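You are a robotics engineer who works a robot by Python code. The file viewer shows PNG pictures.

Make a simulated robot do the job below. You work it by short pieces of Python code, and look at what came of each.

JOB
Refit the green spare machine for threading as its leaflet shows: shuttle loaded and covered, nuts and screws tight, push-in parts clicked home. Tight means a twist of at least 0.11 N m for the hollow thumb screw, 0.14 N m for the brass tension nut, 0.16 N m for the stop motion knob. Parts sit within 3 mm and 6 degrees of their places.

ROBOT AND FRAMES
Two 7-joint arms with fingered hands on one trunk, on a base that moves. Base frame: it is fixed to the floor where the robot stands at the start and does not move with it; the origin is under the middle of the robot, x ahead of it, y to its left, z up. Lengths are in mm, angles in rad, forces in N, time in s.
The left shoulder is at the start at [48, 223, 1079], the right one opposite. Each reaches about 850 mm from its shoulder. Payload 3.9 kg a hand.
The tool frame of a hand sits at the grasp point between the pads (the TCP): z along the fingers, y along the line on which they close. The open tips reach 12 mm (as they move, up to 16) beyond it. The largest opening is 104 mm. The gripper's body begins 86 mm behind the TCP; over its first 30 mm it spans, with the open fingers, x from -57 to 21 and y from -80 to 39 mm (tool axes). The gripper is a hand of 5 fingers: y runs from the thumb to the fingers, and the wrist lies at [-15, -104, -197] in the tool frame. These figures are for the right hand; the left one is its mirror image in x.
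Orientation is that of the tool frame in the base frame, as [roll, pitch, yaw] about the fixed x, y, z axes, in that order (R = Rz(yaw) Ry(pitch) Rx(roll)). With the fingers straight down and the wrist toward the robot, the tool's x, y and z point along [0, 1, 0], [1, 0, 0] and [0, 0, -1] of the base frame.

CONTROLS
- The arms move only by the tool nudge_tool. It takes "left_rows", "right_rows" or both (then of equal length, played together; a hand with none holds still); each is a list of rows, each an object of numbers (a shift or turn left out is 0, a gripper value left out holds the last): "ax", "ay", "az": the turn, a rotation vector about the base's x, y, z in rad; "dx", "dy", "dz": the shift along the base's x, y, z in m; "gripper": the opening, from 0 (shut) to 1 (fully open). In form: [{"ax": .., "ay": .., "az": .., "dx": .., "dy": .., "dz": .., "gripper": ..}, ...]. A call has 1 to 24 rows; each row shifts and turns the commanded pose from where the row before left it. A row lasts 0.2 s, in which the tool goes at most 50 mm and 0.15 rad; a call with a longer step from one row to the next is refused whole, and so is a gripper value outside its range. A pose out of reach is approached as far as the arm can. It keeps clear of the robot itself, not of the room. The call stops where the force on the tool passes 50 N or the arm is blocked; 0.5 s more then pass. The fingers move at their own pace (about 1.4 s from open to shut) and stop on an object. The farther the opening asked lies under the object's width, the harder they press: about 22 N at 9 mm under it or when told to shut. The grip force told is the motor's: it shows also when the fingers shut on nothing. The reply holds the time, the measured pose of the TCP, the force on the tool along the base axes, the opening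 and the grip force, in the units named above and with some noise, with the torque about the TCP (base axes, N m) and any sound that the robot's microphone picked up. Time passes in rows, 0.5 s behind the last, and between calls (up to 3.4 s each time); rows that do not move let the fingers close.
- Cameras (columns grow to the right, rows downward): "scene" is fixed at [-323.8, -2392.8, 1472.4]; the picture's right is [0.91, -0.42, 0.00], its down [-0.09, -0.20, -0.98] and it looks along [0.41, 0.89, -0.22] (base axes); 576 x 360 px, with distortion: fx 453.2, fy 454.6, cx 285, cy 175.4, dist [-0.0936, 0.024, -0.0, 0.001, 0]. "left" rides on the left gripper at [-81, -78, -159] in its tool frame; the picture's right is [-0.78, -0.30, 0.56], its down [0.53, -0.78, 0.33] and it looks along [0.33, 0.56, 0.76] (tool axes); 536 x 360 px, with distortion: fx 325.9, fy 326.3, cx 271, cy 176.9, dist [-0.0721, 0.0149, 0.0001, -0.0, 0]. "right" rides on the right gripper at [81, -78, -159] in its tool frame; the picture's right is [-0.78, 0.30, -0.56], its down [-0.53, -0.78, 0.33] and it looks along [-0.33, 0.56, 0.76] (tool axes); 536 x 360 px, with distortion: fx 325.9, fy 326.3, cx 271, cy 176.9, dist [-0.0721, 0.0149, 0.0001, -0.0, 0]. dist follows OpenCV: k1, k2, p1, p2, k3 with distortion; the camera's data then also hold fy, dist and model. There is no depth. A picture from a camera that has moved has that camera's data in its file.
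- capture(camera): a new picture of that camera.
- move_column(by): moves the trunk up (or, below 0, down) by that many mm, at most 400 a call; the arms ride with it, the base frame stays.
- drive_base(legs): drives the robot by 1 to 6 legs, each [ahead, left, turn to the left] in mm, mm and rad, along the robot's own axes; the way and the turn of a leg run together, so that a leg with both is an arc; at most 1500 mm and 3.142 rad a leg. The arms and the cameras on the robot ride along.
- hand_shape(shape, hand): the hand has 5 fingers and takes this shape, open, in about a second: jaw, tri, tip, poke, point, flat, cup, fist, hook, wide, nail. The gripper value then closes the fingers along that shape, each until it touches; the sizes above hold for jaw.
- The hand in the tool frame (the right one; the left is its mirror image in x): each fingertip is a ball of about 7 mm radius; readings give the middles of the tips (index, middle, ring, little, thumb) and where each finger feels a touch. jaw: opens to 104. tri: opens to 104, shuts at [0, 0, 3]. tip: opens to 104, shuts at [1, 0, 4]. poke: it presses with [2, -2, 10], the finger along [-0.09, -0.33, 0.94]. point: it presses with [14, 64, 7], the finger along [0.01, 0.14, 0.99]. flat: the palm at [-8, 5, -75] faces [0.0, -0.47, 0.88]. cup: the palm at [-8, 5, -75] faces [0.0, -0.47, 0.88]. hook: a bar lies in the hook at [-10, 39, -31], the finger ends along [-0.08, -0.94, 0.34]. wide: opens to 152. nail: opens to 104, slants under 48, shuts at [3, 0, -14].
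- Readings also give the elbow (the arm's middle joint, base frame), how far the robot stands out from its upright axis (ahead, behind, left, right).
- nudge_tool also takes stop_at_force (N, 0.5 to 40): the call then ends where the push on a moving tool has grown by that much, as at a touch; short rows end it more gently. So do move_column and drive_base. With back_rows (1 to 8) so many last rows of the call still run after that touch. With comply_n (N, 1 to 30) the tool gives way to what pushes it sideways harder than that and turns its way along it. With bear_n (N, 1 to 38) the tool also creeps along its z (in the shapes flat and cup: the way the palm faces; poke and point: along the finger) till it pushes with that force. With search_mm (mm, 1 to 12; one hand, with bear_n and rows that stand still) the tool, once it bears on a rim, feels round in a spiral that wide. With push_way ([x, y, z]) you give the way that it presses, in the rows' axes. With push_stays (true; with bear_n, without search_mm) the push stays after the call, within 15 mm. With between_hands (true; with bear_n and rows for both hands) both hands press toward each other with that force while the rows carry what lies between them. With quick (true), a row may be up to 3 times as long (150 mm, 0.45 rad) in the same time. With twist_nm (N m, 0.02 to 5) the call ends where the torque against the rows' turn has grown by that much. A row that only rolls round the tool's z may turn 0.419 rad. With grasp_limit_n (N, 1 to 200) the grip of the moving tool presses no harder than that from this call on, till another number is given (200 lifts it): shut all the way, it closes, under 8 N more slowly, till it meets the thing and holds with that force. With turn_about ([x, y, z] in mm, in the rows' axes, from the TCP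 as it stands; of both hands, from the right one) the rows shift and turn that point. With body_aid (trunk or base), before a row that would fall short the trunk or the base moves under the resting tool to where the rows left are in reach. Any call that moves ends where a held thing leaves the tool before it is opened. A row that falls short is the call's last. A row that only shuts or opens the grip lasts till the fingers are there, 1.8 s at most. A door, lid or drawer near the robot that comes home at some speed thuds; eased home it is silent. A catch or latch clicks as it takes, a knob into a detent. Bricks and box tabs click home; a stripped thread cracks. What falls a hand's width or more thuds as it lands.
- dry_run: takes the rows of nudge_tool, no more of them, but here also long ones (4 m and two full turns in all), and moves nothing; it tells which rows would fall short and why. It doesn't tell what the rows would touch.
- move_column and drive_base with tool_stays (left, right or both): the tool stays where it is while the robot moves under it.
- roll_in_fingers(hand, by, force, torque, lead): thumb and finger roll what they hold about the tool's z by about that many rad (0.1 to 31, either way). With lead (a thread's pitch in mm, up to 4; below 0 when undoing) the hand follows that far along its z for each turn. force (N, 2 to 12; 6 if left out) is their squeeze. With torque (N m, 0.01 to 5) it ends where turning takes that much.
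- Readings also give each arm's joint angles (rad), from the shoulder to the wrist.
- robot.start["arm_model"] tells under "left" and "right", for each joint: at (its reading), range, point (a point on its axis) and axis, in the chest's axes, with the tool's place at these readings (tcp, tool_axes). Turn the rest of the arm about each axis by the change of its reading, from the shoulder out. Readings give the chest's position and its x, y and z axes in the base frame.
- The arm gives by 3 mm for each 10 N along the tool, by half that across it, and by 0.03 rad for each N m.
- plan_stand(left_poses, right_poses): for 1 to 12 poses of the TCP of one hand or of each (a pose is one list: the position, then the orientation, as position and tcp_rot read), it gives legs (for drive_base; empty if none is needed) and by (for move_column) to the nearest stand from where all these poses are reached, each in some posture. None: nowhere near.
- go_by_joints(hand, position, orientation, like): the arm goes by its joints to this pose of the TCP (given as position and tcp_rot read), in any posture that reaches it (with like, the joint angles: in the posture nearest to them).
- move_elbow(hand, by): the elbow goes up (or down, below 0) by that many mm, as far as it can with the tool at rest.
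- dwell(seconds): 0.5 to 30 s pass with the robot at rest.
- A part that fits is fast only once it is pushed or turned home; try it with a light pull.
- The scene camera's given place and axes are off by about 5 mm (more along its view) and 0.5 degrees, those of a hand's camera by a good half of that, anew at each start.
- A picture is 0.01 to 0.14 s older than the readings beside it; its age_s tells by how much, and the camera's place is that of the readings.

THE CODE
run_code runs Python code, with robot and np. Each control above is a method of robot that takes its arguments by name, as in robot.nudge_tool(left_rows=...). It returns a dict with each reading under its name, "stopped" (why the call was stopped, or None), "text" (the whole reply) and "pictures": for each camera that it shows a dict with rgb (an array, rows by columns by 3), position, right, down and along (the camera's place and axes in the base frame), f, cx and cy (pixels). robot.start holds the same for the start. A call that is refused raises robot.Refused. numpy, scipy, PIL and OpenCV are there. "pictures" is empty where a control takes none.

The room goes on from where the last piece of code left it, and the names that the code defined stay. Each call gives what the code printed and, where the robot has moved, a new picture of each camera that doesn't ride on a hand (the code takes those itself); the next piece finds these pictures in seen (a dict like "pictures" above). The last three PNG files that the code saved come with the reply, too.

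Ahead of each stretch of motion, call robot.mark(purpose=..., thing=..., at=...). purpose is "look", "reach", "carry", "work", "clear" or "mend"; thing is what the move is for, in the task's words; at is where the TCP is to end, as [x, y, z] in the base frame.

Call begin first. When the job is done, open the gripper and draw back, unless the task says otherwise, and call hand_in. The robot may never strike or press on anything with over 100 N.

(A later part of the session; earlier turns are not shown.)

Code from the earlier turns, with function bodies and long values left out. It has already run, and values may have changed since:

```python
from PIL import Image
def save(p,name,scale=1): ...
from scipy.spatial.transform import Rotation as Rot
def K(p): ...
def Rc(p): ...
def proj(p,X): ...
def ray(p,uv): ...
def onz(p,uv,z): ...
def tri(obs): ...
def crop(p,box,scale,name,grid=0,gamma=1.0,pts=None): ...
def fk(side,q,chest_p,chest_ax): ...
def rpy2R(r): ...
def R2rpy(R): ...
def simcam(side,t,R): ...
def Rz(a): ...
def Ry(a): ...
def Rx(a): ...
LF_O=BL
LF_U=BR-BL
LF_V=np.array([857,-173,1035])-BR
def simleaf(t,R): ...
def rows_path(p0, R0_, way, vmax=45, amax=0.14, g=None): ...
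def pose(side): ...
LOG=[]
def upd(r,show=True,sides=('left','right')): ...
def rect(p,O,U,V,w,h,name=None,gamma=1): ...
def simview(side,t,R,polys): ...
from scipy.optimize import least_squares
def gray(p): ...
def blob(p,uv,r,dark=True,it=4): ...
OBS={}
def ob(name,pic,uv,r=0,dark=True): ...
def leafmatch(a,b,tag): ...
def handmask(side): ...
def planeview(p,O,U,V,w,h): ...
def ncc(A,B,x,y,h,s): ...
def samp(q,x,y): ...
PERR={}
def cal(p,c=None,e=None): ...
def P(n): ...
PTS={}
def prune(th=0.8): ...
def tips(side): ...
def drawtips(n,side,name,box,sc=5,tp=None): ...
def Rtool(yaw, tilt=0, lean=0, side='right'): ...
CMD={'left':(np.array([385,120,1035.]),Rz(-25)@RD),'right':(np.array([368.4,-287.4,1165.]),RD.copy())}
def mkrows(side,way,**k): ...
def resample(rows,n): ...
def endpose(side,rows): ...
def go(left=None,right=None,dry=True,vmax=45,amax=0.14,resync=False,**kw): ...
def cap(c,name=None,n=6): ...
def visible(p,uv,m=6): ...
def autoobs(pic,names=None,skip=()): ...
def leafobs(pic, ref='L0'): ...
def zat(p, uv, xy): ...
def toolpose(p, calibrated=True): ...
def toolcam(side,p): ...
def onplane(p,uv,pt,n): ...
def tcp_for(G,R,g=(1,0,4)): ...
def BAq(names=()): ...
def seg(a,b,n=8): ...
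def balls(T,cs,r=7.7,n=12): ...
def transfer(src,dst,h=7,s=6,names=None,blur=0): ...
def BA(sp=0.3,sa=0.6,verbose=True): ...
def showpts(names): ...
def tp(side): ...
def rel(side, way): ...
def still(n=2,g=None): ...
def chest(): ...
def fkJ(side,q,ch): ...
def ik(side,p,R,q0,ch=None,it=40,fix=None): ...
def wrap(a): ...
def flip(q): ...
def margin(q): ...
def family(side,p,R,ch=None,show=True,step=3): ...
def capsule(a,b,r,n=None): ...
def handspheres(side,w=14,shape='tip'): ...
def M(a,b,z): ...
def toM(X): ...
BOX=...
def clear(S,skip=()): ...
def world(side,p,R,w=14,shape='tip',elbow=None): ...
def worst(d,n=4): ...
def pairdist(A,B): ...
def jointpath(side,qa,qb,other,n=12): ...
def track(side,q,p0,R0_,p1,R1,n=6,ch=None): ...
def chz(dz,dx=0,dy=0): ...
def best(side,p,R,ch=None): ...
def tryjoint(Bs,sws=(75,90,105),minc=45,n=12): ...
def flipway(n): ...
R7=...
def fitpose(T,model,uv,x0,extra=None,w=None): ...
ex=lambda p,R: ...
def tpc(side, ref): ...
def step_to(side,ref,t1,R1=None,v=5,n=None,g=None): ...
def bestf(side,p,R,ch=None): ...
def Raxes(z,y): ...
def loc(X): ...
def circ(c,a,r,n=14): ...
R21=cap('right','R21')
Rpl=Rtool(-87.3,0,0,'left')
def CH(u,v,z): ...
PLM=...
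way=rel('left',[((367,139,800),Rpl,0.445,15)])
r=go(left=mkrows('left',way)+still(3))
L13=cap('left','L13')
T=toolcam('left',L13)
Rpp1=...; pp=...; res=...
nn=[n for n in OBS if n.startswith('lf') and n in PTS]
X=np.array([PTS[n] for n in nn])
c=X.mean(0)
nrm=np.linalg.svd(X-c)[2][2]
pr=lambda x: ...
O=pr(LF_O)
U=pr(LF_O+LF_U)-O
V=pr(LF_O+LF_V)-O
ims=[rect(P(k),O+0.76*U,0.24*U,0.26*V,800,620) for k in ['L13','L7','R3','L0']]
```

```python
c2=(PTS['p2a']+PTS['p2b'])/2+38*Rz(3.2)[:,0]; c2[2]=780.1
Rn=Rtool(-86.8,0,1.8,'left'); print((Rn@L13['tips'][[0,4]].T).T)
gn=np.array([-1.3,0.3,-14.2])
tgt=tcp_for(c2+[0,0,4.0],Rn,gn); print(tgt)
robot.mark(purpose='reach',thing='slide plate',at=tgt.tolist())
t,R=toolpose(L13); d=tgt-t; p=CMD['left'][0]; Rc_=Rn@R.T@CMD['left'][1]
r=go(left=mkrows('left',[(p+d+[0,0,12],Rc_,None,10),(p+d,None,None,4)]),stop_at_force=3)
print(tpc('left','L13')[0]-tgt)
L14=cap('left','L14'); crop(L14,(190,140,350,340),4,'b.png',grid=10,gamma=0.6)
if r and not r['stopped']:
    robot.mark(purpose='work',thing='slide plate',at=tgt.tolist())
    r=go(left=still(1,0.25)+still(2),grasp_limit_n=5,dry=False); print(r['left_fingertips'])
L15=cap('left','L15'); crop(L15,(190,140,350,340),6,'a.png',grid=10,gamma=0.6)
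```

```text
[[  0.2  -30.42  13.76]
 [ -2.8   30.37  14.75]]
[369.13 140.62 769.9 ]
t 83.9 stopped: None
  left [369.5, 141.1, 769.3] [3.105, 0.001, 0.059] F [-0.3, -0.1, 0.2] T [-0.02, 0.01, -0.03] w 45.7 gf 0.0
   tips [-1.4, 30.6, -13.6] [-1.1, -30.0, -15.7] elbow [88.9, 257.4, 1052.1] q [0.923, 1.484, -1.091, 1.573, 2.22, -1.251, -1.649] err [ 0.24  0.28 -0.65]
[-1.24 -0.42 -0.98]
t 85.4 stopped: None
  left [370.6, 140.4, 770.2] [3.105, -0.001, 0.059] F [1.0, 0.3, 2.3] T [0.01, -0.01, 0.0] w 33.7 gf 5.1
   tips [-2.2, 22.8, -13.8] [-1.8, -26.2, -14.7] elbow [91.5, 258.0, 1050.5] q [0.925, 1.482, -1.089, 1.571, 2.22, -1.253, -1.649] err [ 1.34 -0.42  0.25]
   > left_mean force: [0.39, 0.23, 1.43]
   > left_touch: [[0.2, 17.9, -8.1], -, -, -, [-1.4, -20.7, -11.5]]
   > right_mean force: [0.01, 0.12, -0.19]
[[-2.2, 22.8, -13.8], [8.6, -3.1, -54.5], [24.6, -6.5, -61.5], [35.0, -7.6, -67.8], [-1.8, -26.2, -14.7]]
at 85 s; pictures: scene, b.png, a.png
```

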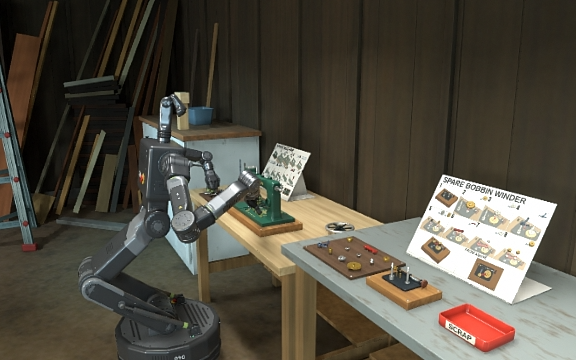

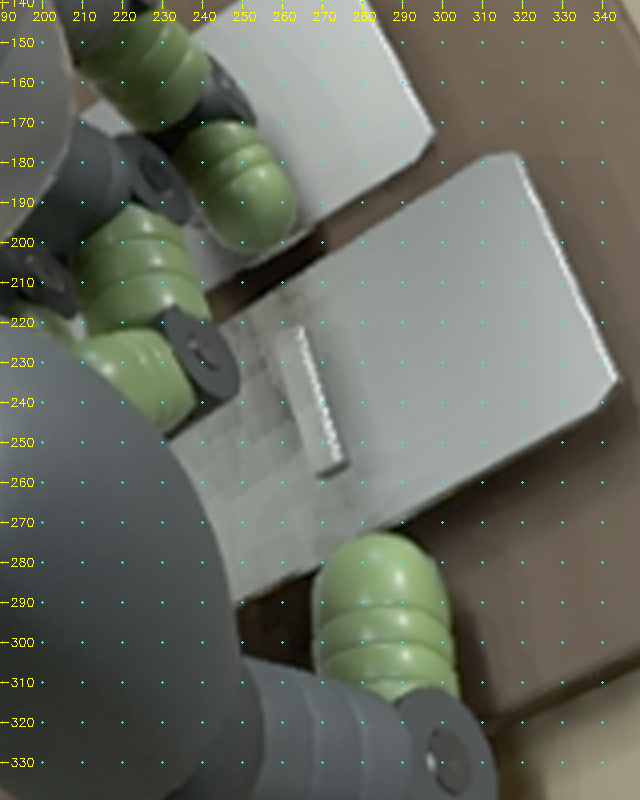

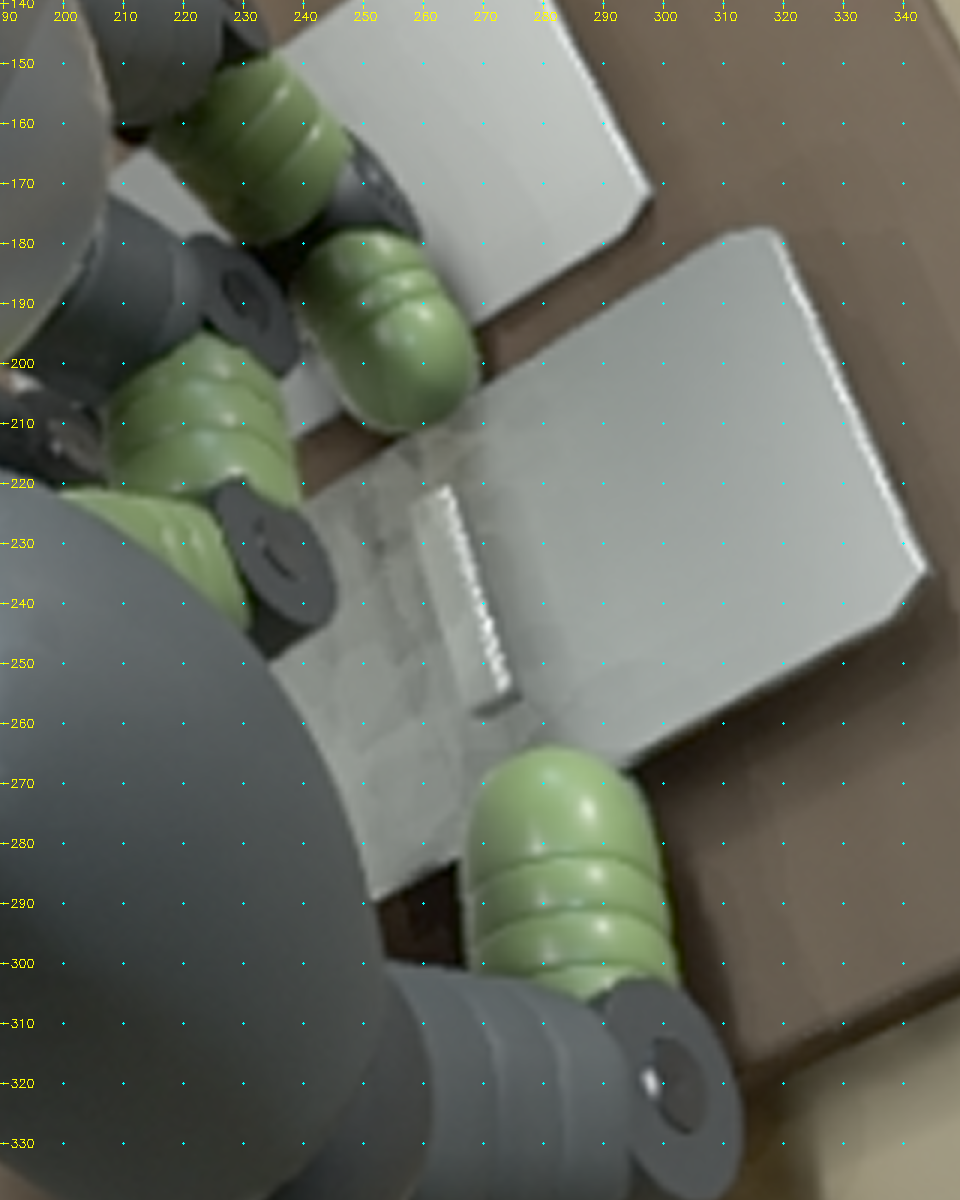

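```python
robot.mark(purpose='carry',thing='slide plate',at=CH(-12,0,-3).tolist())
r=go(left=[{'dz':0.002},{'dz':0.003}]+still(2),dry=False); print(r['left_fingertips'])
L16=cap('left','L16'); crop(L16,(190,140,350,340),6,'a.png',grid=10,gamma=0.6)
```

```text
t 86.4 stopped: None
  left [368.0, 140.0, 772.6] [3.105, -0.001, 0.059] F [-0.2, 0.9, -0.6] T [-0.03, 0.03, 0.02] w 32.9 gf 4.9
   tips [-1.6, 23.2, -12.3] [-1.8, -26.2, -14.7] elbow [85.6, 259.5, 1054.5] q [0.927, 1.487, -1.086, 1.578, 2.22, -1.258, -1.642] err [-1.26 -0.82 -2.35]
   > left_mean force: [-0.21, 0.18, -0.64]
   > left_touch: [[2.9, 18.6, -8.7], -, -, -, [0.6, -21.0, -8.2]]
   > right_mean force: [0.0, -0.05, 0.28]
[[-1.6, 23.2, -12.3], [8.9, -3.0, -56.4], [25.3, -6.1, -64.7], [36.2, -6.2, -68.8], [-1.8, -26.2, -14.7]]
at 86 s; pictures: scene, a.png
```

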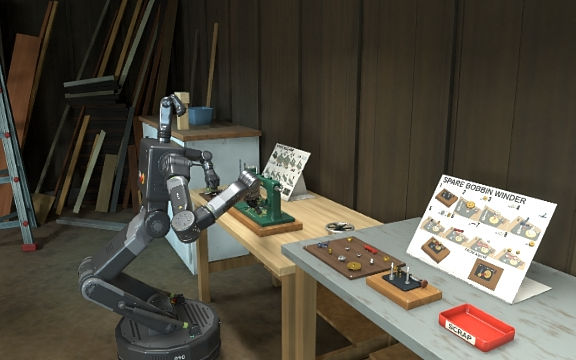

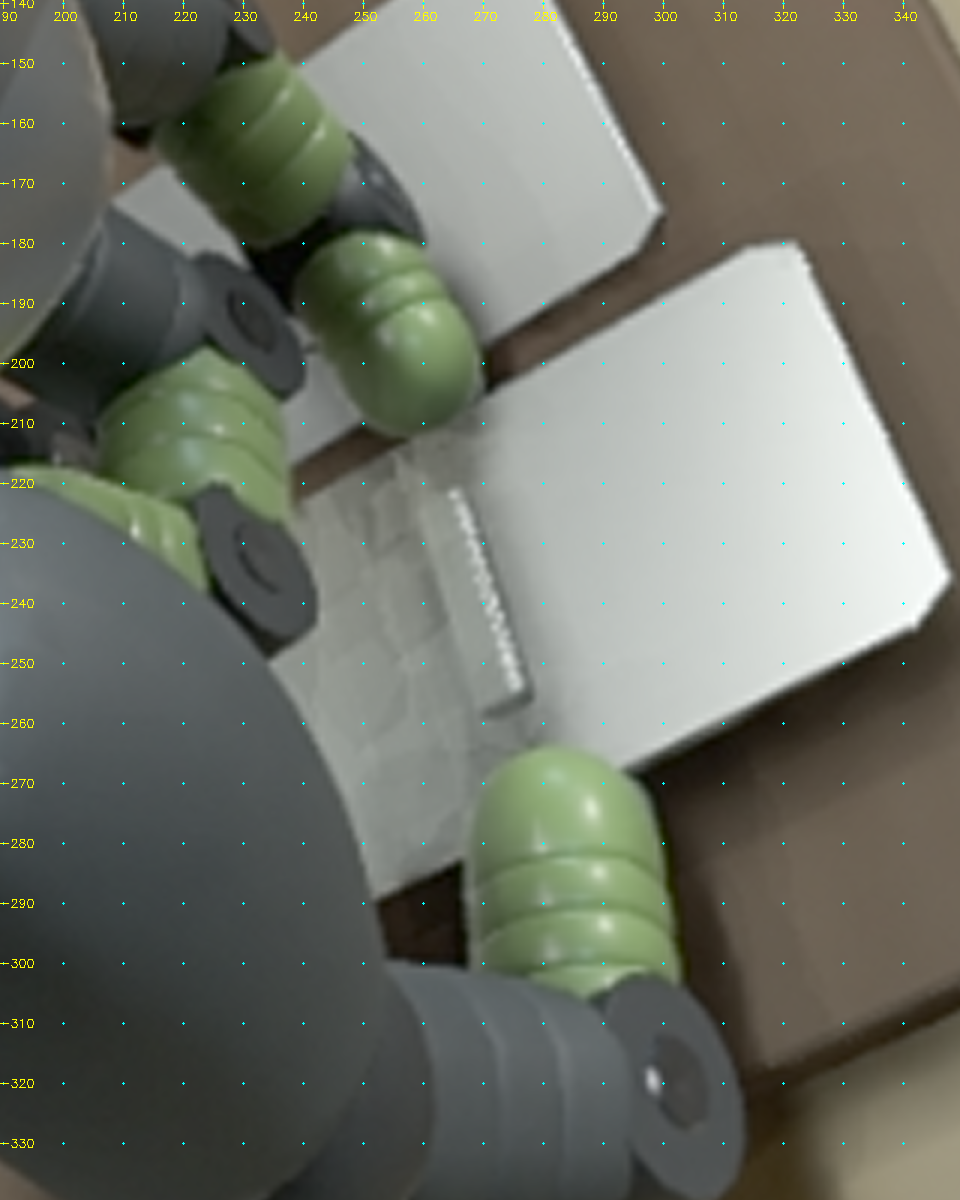

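```python
r=go(left=[{'dz':0.005},{'dz':0.007}]+still(2),dry=False); print(r['left_fingertips'])
L17=cap('left','L17'); crop(L17,(190,140,360,340),6,'a.png',grid=10,gamma=0.8)
```

```text
t 87.3 stopped: None
  left [369.1, 141.3, 785.9] [3.105, -0.001, 0.059] F [0.4, 0.9, 0.0] T [0.02, 0.01, 0.01] w 31.8 gf 5.3
   tips [-1.6, 23.2, -12.3] [-1.8, -26.3, -14.5] elbow [84.8, 259.4, 1056.3] q [0.942, 1.501, -1.068, 1.59, 2.222, -1.283, -1.621] err [-0.16  0.48 -1.05]
   > left_mean force: [-0.19, -0.31, 0.01]
   > left_touch: [[2.8, 18.4, -7.1], -, -, -, [1.1, -20.5, -7.6]]
   > right_mean force: [-0.07, 0.12, 0.53]
[[-1.6, 23.2, -12.3], [8.9, -3.0, -56.4], [24.4, -5.1, -63.8], [36.2, -6.2, -68.8], [-1.8, -26.3, -14.5]]
at 87 s; pictures: scene, a.png
```

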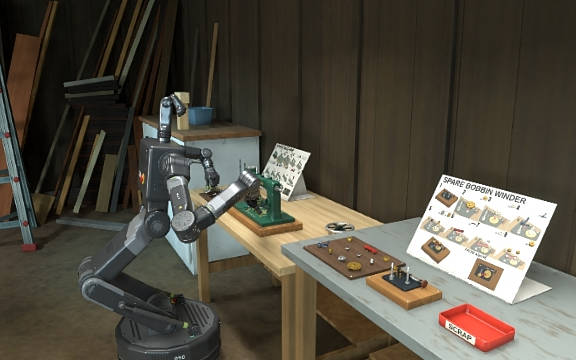

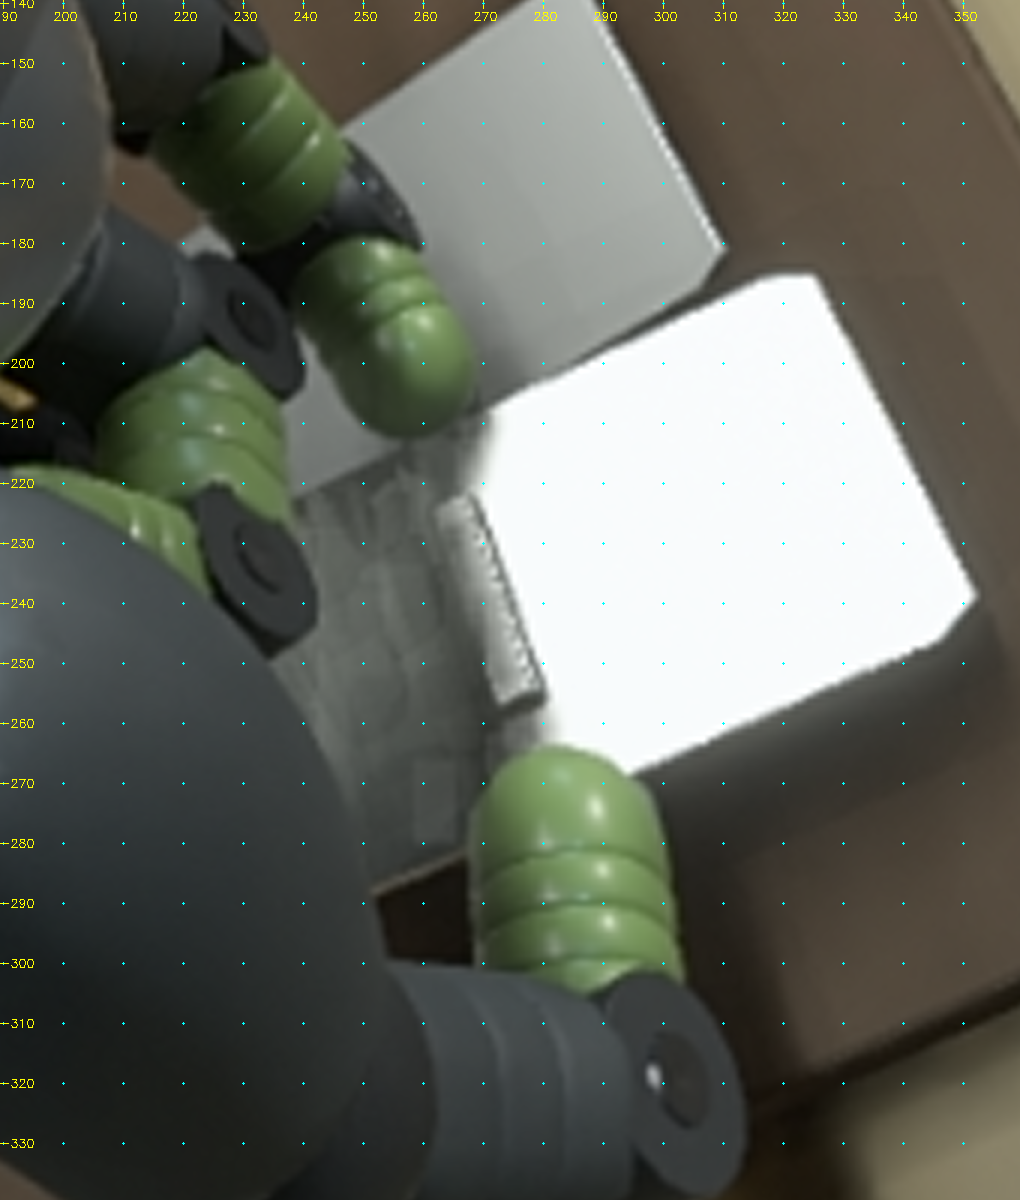

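```python
T=toolcam('left',L17)
base=Rn.T@Rz(3.2)
for nm,uv,cz in [('L15',[(318.5,177.7),(311,177.7),(344.2,235),(338,242.7)],-10.9),('L16',[(322.2,180),(314.5,180),(348,235.7),(342,244)],-10),('L17',[(325.3,185.3),(317.8,185.2),(352.5,239),(346,246.5)],-9)]:
    a,b,res=fitpose(T,[PLM[k] for k in ['a','a2','b','b2']],uv,(np.array([1,-1.2,-10.]),base),lambda p,R:[(p[1]+1.2)/0.3,R[0,1]/0.03,(p[2]-cz)/1.5])
    print(nm,a,Rot.from_matrix(Rn@b).as_euler('ZYX',degrees=True),res)
print([l for l in LOG[-1].split('\n') if 'torque' in l])
```

```text
L15 [ -0.21  -1.12 -11.61] [2.22 1.8  0.57] [ 0.32 -1.49 -0.31  1.61 -0.32 -0.48  0.39  0.55  0.27  0.58 -0.47]
L16 [ -0.45  -1.18 -10.22] [ 2.59 -2.39  0.73] [ 0.27 -1.29 -0.29  1.31  0.04  0.58 -0.   -0.54  0.07  0.34 -0.15]
L17 [-0.01 -1.18 -9.14] [  3.81 -13.09  -0.2 ] [ 0.91 -0.79 -0.79  0.73 -0.65  0.39  0.55 -0.29  0.06 -0.33 -0.09]
['left_ft_torque: [0.02, 0.01, 0.01]', 'right_ft_torque: [0.02, 0.0, -0.02]']
at 87 s; pictures: none, as the robot has not moved
```

```python
r=upd(robot.dwell(seconds=2),sides=('left',)); print(r['left_touch'],r['left_fingertips'],r.get('left_mean force'))
L18=cap('left','L18'); crop(L18,(190,140,360,340),6,'a.png',grid=10,gamma=0.8)
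g0=gray(L17).astype(np.float32); g1=gray(L18).astype(np.float32)
for uv in [(322,186),(349,243),(276,254),(283,268),(257,205)]: print(uv,np.round(np.array(ncc(g0,g1,uv[0],uv[1],6,8)[:2])-uv,2))
```

```text
t 89.3 stopped: None
  left [369.1, 141.4, 785.5] [3.105, -0.001, 0.059] F [0.8, 0.0, -0.3] T [-0.03, 0.03, 0.03] w 31.8 gf 5.0
[[2.7, 18.8, -7.8], None, None, None, [1.1, -21.3, -6.3]] [[-1.6, 23.2, -12.3], [8.9, -3.0, -56.4], [24.4, -5.1, -63.8], [36.2, -6.2, -68.8], [-1.8, -26.3, -14.5]] [0.28, -0.14, -0.63]
(322, 186) [-0.02  0.04]
(349, 243) [-0.    0.02]
(276, 254) [ 0.02 -0.01]
(283, 268) [-0.15 -0.02]
(257, 205) [ 0.07 -0.29]
at 89 s; pictures: scene, a.png
```

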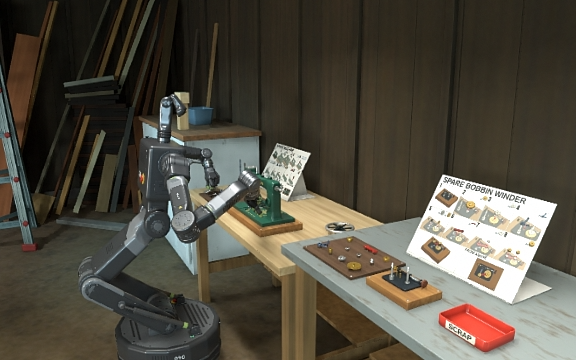

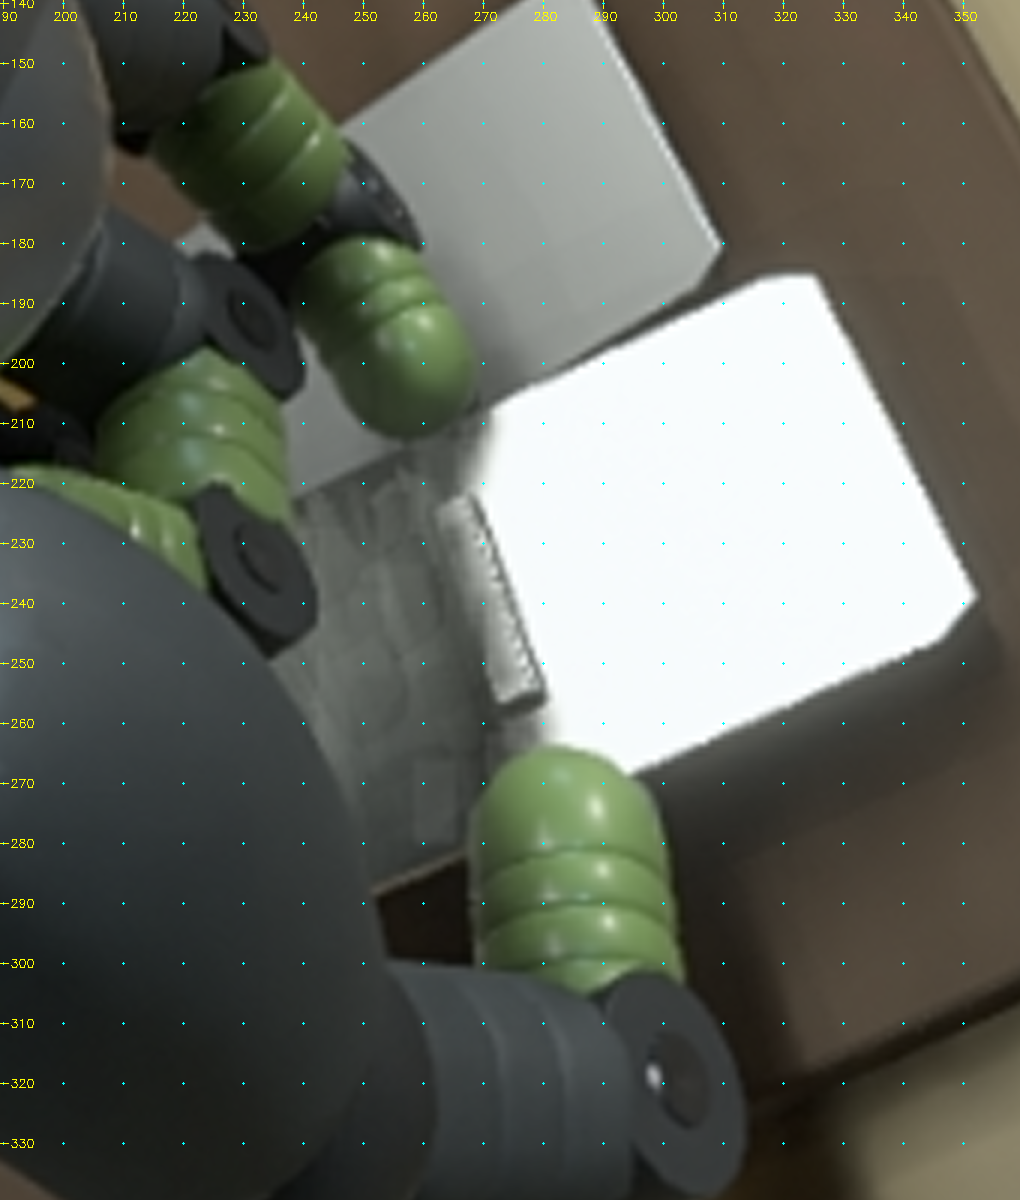

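```python
BOX.update({'head':((-28,-27,893),(28,30,1008)),'arm':((-21,-300,935),(21,0,986)),'bed':((-85,-320,790),(85,57,813))})
for tl in (0,5,10,15):
    Rq=Rtool(-87,tl,1.8,'left'); tq=CH(-9,0,4.5)-Rq@np.array([0,-1.2,-8]); print(tl,worst(clear(world('left',tq,Rq,34,'nail',elbow=np.array([320,30,930.])),('bed','wood')),3))
Rq=Rtool(-87.5,9,1.8,'left'); gq=np.array([0,-1.2,-9.1])
robot.mark(purpose='carry',thing='slide plate',at=(CH(-9,0,6)-Rq@gq).tolist())
t,_=tp('left')
way=rel('left',[(t+[0,-5,25],Rn,None,12),(t+[0,-40,55],Rn,None,24),((372,-30,845),Rn,None,32),((378,-200,845),Rtool(-87.5,6,1.8,'left'),None,36),((382,-320,840),Rq,None,32),(CH(-14,0,28)-Rq@gq,Rq,None,16)])
rows=mkrows('left',way)+still(2); print(len(rows))
for w in way: print(worst(clear(world('left',w[0],w[1],34,'nail'),()),2))
r=go(left=rows[-24:]) if len(rows)<=24 else None
if r:
    L19=cap('left','L19'); R22=cap('right','R22'); crop(L19,(190,130,380,340),5.5,'a.png',grid=10,gamma=0.6); crop(R22,(255,10,365,130),9,'b.png',grid=10,gamma=0.7); save(L19,'c.png',2)
```

```text
0 [('head', -15), ('arm', 2), ('table', 40)]
5 [('head', 0), ('arm', 13), ('table', 40)]
10 [('head', 15), ('arm', 22), ('table', 40)]
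15 [('head', 25), ('arm', 30), ('table', 40)]
24
[('table', 46), ('bee', 58)]
[('table', 76), ('knob', 79)]
[('bobbin', 55), ('spool', 57)]
[('head', 32), ('spool', 43)]
[('head', 8), ('arm', 19)]
[('arm', 17), ('head', 18)]
t 95.0 stopped: None
  left [388.5, -362.3, 830.2] [3.115, -0.158, 0.05] F [0.9, -0.6, 0.2] T [0.01, -0.02, -0.02] w 31.7 gf 5.0
   tips [-1.6, 23.2, -12.3] [-1.8, -26.3, -14.5] elbow [331.0, 41.2, 953.7] q [1.267, 0.398, -1.279, 2.009, 1.117, -1.155, -0.054] err [-0.84 -0.75 -0.81]
   > left_mean force: [0.12, -0.24, -0.61]
   > left_touch: [[2.7, 17.6, -7.3], -, -, -, [0.7, -21.1, -6.5]]
   > right_mean force: [-0.16, 0.05, -0.12]
at 95 s; pictures: scene, a.png, b.png, c.png
```

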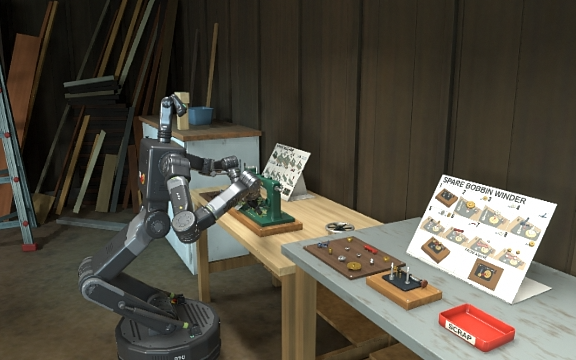

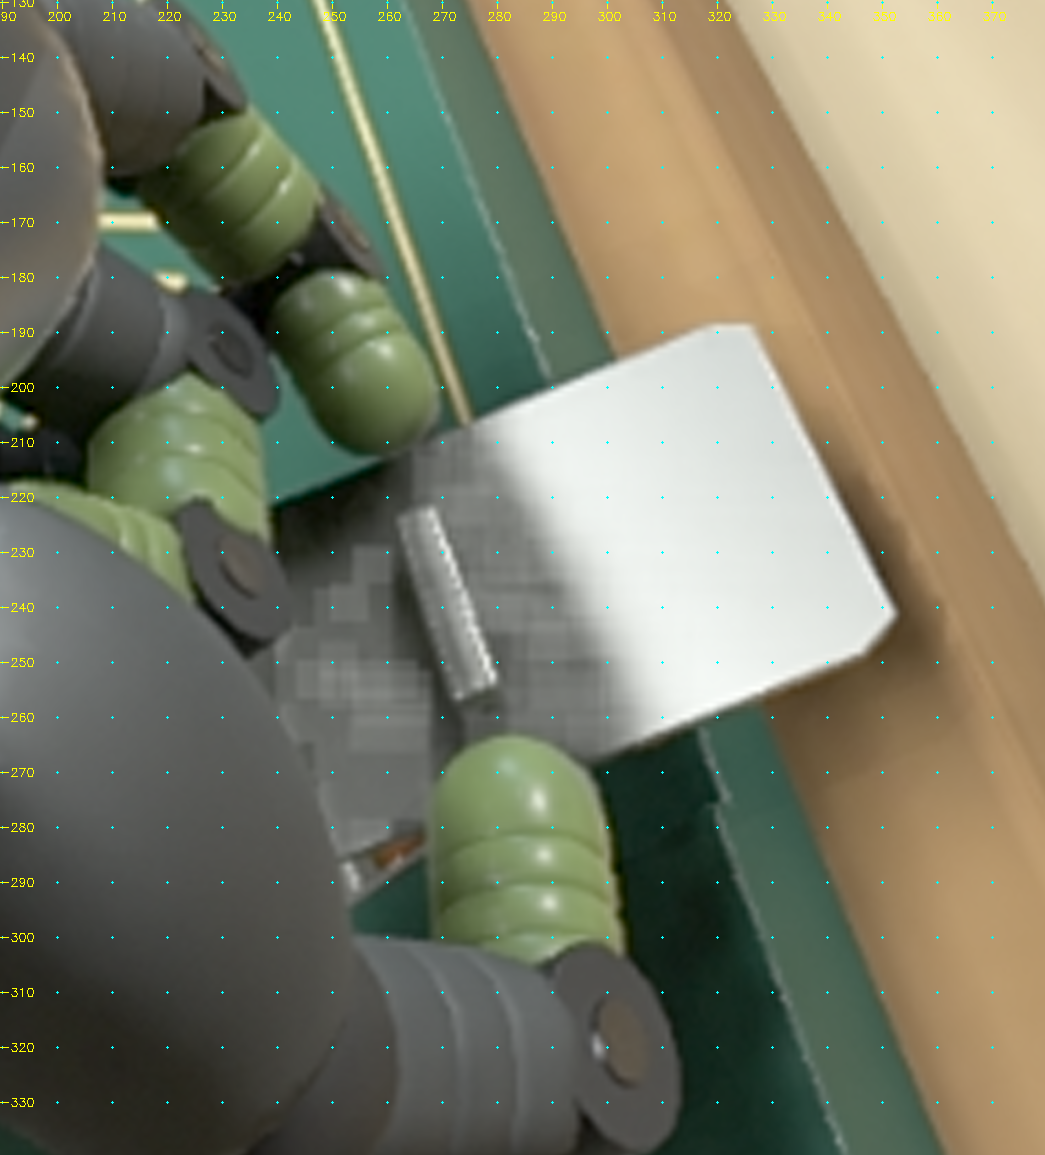

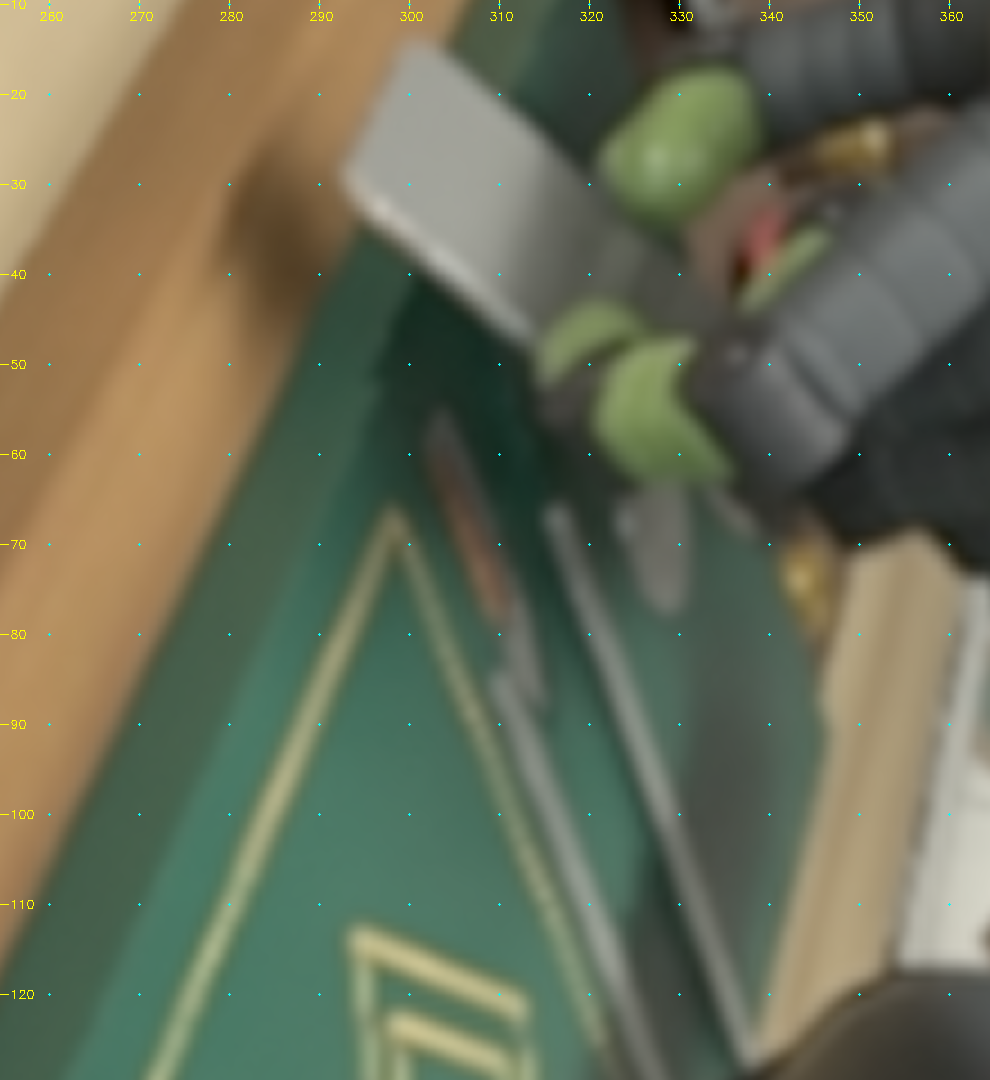

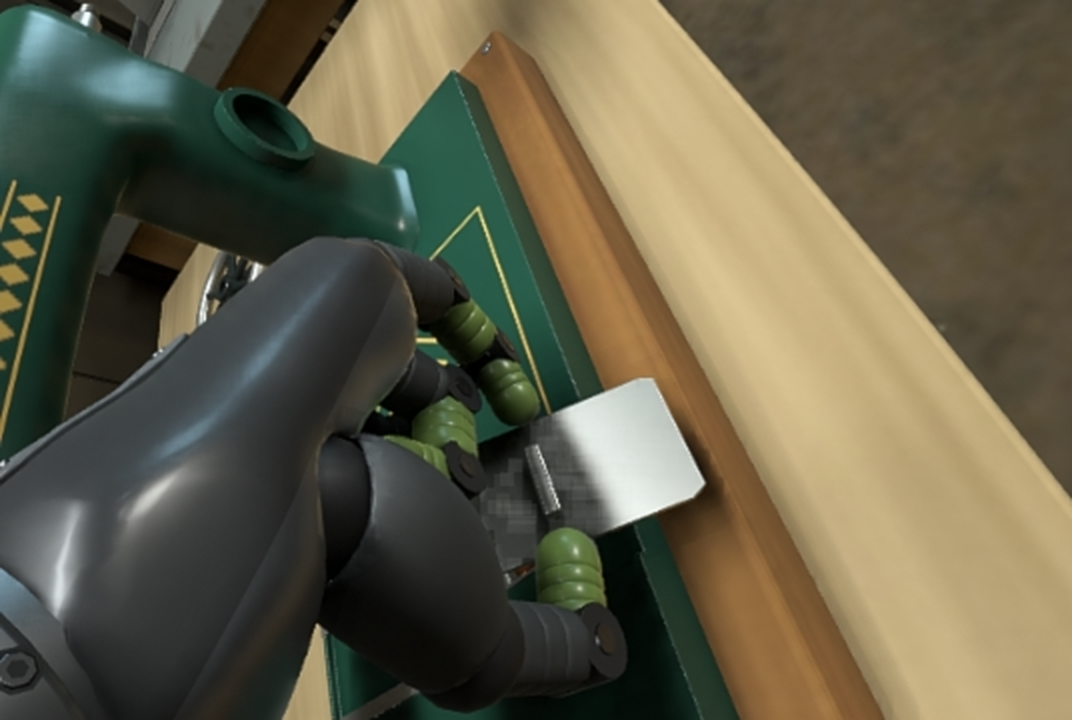

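```python
ob('gFR','L19',(239.6,104)); ob('gFR','R21',(272,133.3)); ob('wrivFR','L19',(243.2,23),3,False); ob('chL','L19',(319.5,275.7)); ob('bedFR','L19',(228,35.3))
crop(R21,(262,123,282,143),20,'b.png',grid=5)
transfer('R21','R22',h=6); ob('gFL','R22',(298.2,67.8))
BA(verbose=False); showpts(['gFR','wrivFR','chL','bedFR','gFL'])
def fitpose2(views,x0,extra=None):
    def f(x):
        R=Rot.from_rotvec(x[3:]).as_matrix()@x0[1]; r=[]
        for p,mod,uv,s in views: r.append(((proj(p,x[:3]+np.array(mod,float)@R.T)-np.array(uv))/s).ravel())
        if extra: r.append(extra(x[:3],R))
        return np.concatenate(r)
    s=least_squares(f,np.r_[x0[0],0,0,0]); return s.x[:3],Rot.from_rotvec(s.x[3:]).as_matrix()@x0[1],s.fun
t19,Rt19=toolpose(L19)
ex=lambda p,R:[((p-t19)@Rt19[:,1]+1.4)/0.7,(R[:,1]@Rt19[:,0])/0.03]
views=[(P('L19'),[PLM[k] for k in ['a','a2','b','b2']]+[(0,-10.5,2.3),(0,10.5,2.3)],[(326.2,188.7),(319,188.7),(352.8,241.5),(346.5,248.7),(265,222.7),(276.3,255.3)],0.4),
       (P('R22'),[PLM['a'],PLM['b'],PLM['b2']],[(293,29.3),(300,14),(303,14.3)],0.6)]
pw,Rw,res=fitpose2(views,(CH(-14,0,28),Rz(3)@Ry(-24)),ex); print(loc(pw),Rot.from_matrix(Rw).as_euler('ZYX',degrees=True),res)
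print('in tool',Rt19.T@(pw-t19))
ol=np.array([PLM[k] for k in PLM]+[(-20,-19.75,0),(-20,19.75,0),(0,-19.75,0),(20,-19.75,0),(20,19.75,0)])
crop(L19,(220,170,370,310),7,'a.png',grid=10,gamma=0.5,pts=proj(P('L19'),pw+ol@Rw.T))
```

```text
R21 R22 1
left [-1.93 -3.3   3.5  -4.12 -5.03  3.62] sd [0.52 0.56 0.64 1.11 0.97 0.8 ]
right [ 3.65 -0.42  2.66  4.54  0.57 -1.28] sd [0.56 0.35 0.56 0.74 0.79 0.71]
L19 4 rms 0.73 [-0.2  -0.08 -0.14  0.13 -0.37 -0.19]
gFR [ 404.16 -505.83  813.84] {'L19': [-0.6, 0.1], 'R21': [-0.5, -0.3]}
wrivFR [ 380.72 -628.64  795.32] {'R0': [0.1, 0.1], 'S1': [-0.2, 0.1], 'R21': [0.4, 0.3], 'L19': [1.1, -0.0]}
chL [ 382.46 -340.    813.29] {'R20': [-0.3, -0.6], 'R17': [0.4, 0.4], 'R8': [0.0, 0.0], 'R11': [0.1, 0.2], 'L19': [0.2, -0.0]}
bedFR [ 396.29 -607.93  812.88] {'R0': [-0.3, -0.1], 'S1': [0.4, -0.0], 'R21': [-0.1, -0.2], 'L19': [-1.6, -0.1], 'R22': [-0.4, -0.0]}
gFL [ 398.88 -392.06  813.61] {'R0': [-0.2, 0.2], 'R7': [-0.1, -0.1], 'R8': [0.2, -0.2], 'R11': [0.2, 0.0], 'R14': [-0.3, 0.4], 'R17': [-0.1, -0.2], 'R20': [-0.0, 0.0], 'R21': [0.1, 0.2], 'R22': [0.1, -0.1]}
[[-14.65  -1.07  31.14]] [  3.81 -32.62   0.06] [ 1.05  0.65 -1.47  0.29 -0.24  0.47  0.59 -1.18  0.41 -0.85  0.01  0.89  0.32 -1.05  0.33 -0.35  0.5   1.52  1.17 -0.53]
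in tool [ -0.51  -0.58 -10.93]
at 95 s; pictures: b.png, a.png
```

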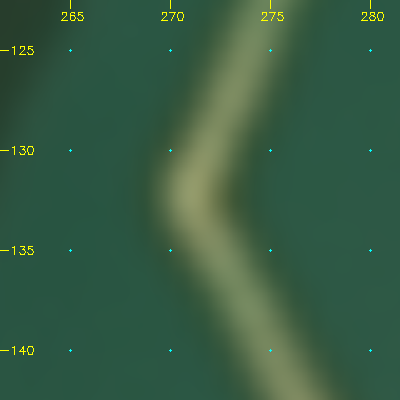

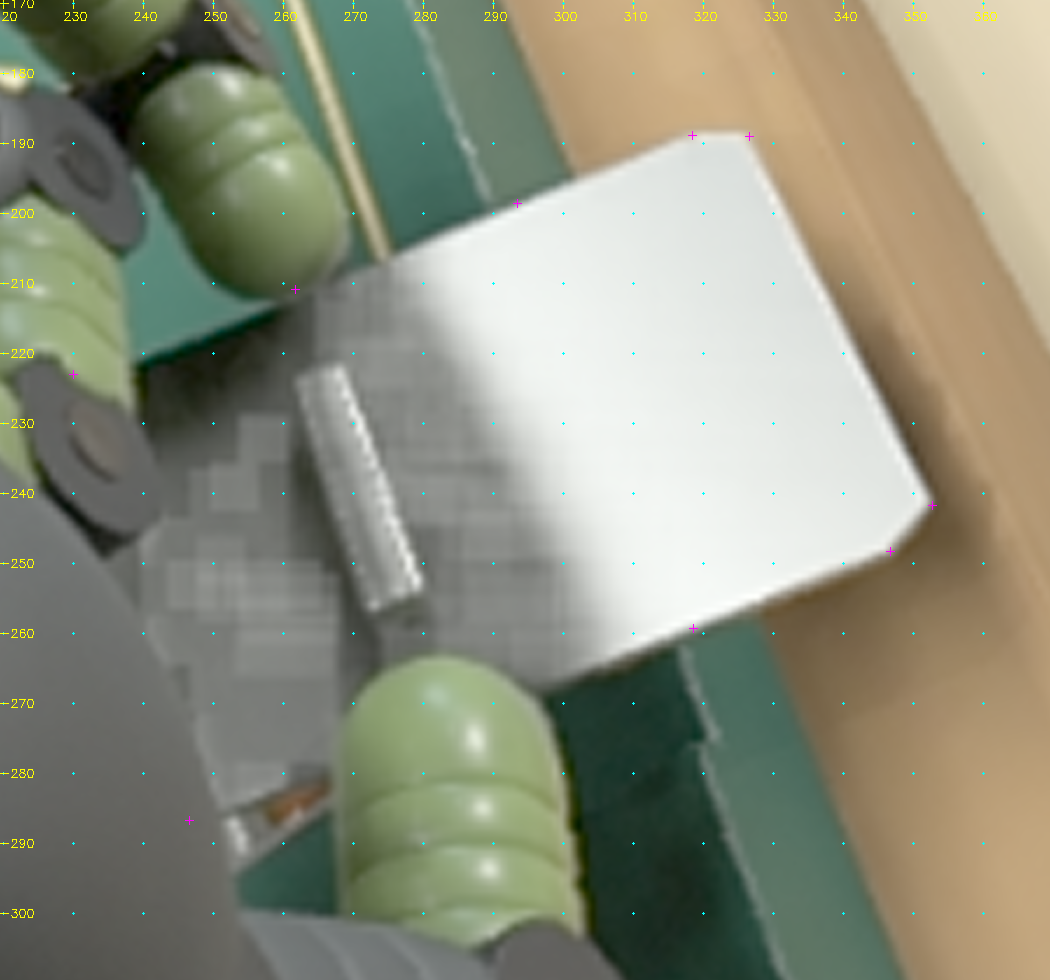

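```python
OBS['gFR']['R21']=(271.1,132.3); OBS['bedFR'].pop('L19'); OBS['bedFR'].pop('R22'); BA(verbose=False)
pk0=(PTS['pkL']+PTS['pkR'])/2; print(loc([PTS['chL'],PTS['chR']]))
vch=loc([PTS['chL'],PTS['chR']])[:,1].mean()
t19,Rt19=toolpose(L19); views=[(P('L19'),)+views[0][1:],(P('R22'),)+views[1][1:]]
pw,Rw,res=fitpose2(views,(pw,Rw),ex); print(loc(pw),Rot.from_matrix(Rw).as_euler('ZYX',degrees=True))
pt_,Rt_=Rt19.T@(pw-t19),Rt19.T@Rw
goal=CH(-9.3,vch,11.8); dR=Rz(-0.6); Rnew=dR@Rt19; tn=goal-Rnew@pt_
p,Rc_=CMD['left']
r=go(left=mkrows('left',[(p+tn-t19,dR@Rc_,None,6)])+still(2))
L20=cap('left','L20'); R23=cap('right','R23'); PERR['L20']=PERR['L19'].copy(); PERR['R23']=PERR['R22'].copy()
t,R=toolpose(L20); print(loc(t+R@pt_))
crop(L20,(230,180,330,300),9,'a.png',grid=10,gamma=0.5,pts=proj(P('L20'),[PTS['chL'],PTS['chR']]+list(t+R@pt_+ol@(R@Rt_).T))); crop(R23,(275,15,335,85),14,'b.png',grid=10,gamma=0.6,pts=proj(P('R23'),[PTS['chL'],PTS['chR']]+list(t+R@pt_+ol@(R@Rt_).T)))
```

```text
left [-2.   -3.25  3.62 -3.96 -4.48  3.77] sd [0.52 0.56 0.64 1.11 0.96 0.8 ]
right [ 3.69 -0.43  2.61  4.35  0.53 -1.52] sd [0.57 0.35 0.57 0.74 0.78 0.71]
L19 3 rms 0.21 [-0.02 -0.03 -0.    0.06  0.1   0.19]
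[[-18.36  20.37   2.62]
 [-17.38 -19.72   2.43]]
[[-14.78  -0.87  30.52]] [  3.69 -32.44   0.31]
t 96.3 stopped: None
  left [396.2, -359.9, 812.7] [3.115, -0.156, 0.04] F [0.6, 0.6, -0.7] T [0.03, -0.01, 0.02] w 31.7 gf 5.2
   tips [-1.6, 23.2, -12.3] [-1.9, -25.7, -14.9] elbow [325.1, 42.7, 943.4] q [1.239, 0.407, -1.295, 1.976, 1.11, -1.119, -0.105] err [1.46 0.19 0.41]
   > left_mean force: [-0.4, -0.58, -1.1]
   > left_touch: [[2.9, 19.1, -7.6], -, -, -, [0.5, -20.5, -7.2]]
   > right_mean force: [-0.06, -0.63, 0.13]
[[-7.93  0.57 12.22]]
at 96 s; pictures: scene, a.png, b.png
```

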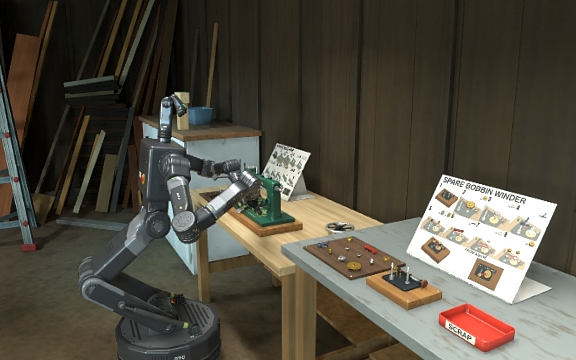

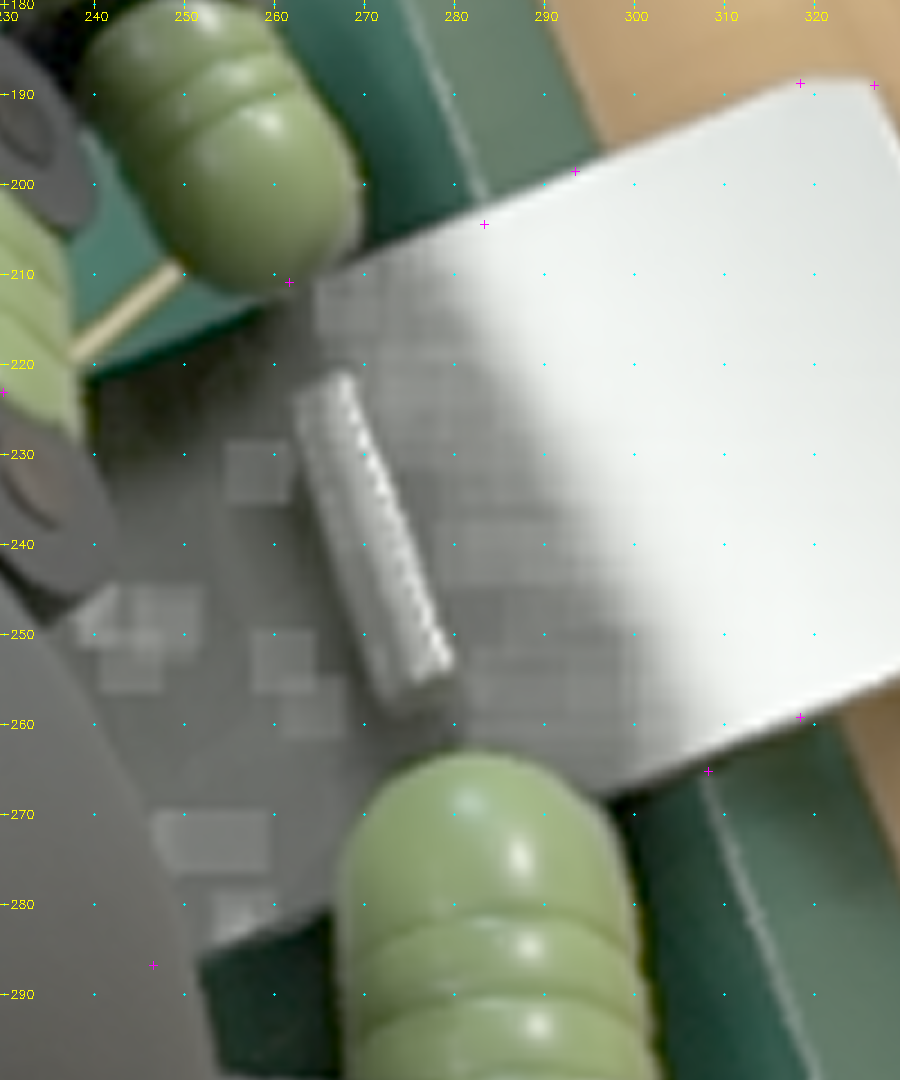

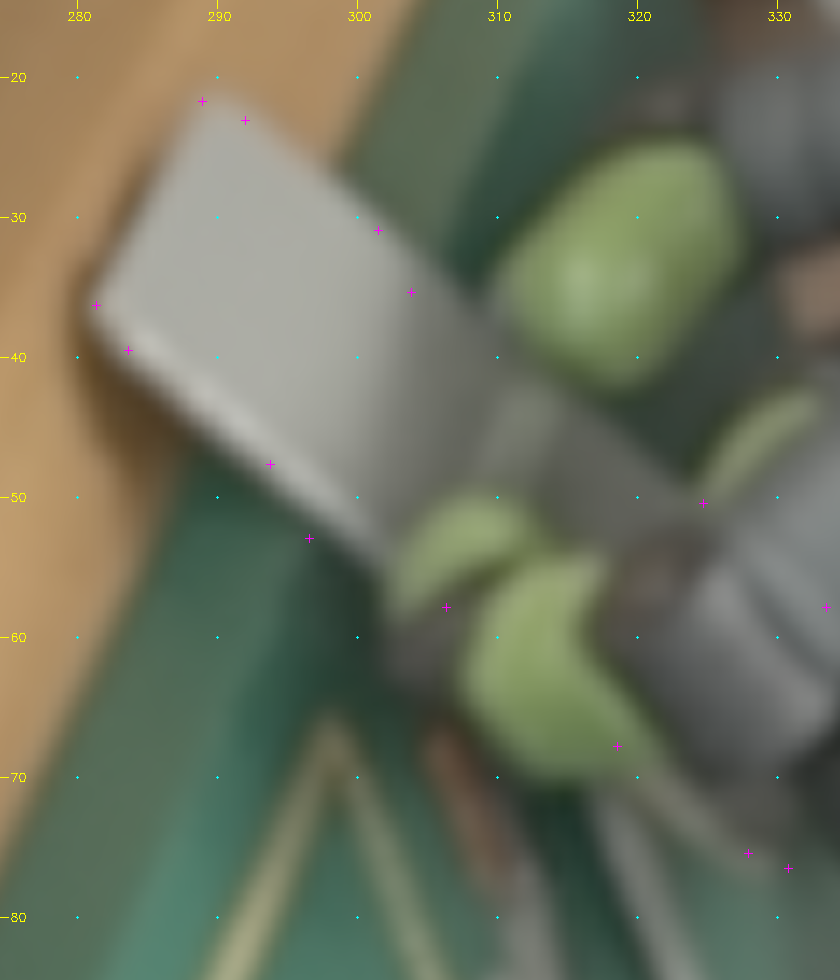

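```python
p=CMD['left'][0]
r=go(left=mkrows('left',[(p+[-0.3,-0.2,-8],None,None,1.3)]),stop_at_force=2.5)
L21=cap('left','L21'); R24=cap('right','R24'); PERR['L21']=PERR['L19'].copy(); PERR['R24']=PERR['R22'].copy()
t,R=toolpose(L21); print(loc(t+R@pt_))
crop(L21,(230,170,370,300),7,'a.png',grid=10,gamma=0.5,pts=proj(P('L21'),[PTS['chL'],PTS['chR']]+list(t+R@pt_+ol@(R@Rt_).T))); crop(R24,(275,15,335,85),14,'b.png',grid=10,gamma=0.6,pts=proj(P('R24'),[PTS['chL'],PTS['chR']]+list(t+R@pt_+ol@(R@Rt_).T)))
```

```text
t 98.3 stopped: stopped in row 7 (left hand): the force on the tool changed by as much as was asked; the commanded pose now lies on the row's line, as far along as the tool got
  left [393.7, -359.1, 807.2] [3.115, -0.156, 0.04] F [-0.4, -0.3, 0.2] T [-0.03, -0.03, 0.03] w 32.0 gf 5.9
   tips [-1.6, 23.2, -12.3] [-1.6, -24.4, -13.8] elbow [323.7, 44.9, 943.8] q [1.227, 0.408, -1.302, 1.976, 1.098, -1.112, -0.106] err [0. 0. 0.]
   > left_touch: [[2.1, 18.6, -6.5], -, -, -, [1.0, -19.8, -7.3]]
   > stopped in row 7 (left hand): the force on the tool changed by as much as was asked; the commanded pose now lies on the row's line, as far along as the tool got
[[-10.28   0.72   7.6 ]]
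at 98 s; pictures: scene, a.png, b.png
```

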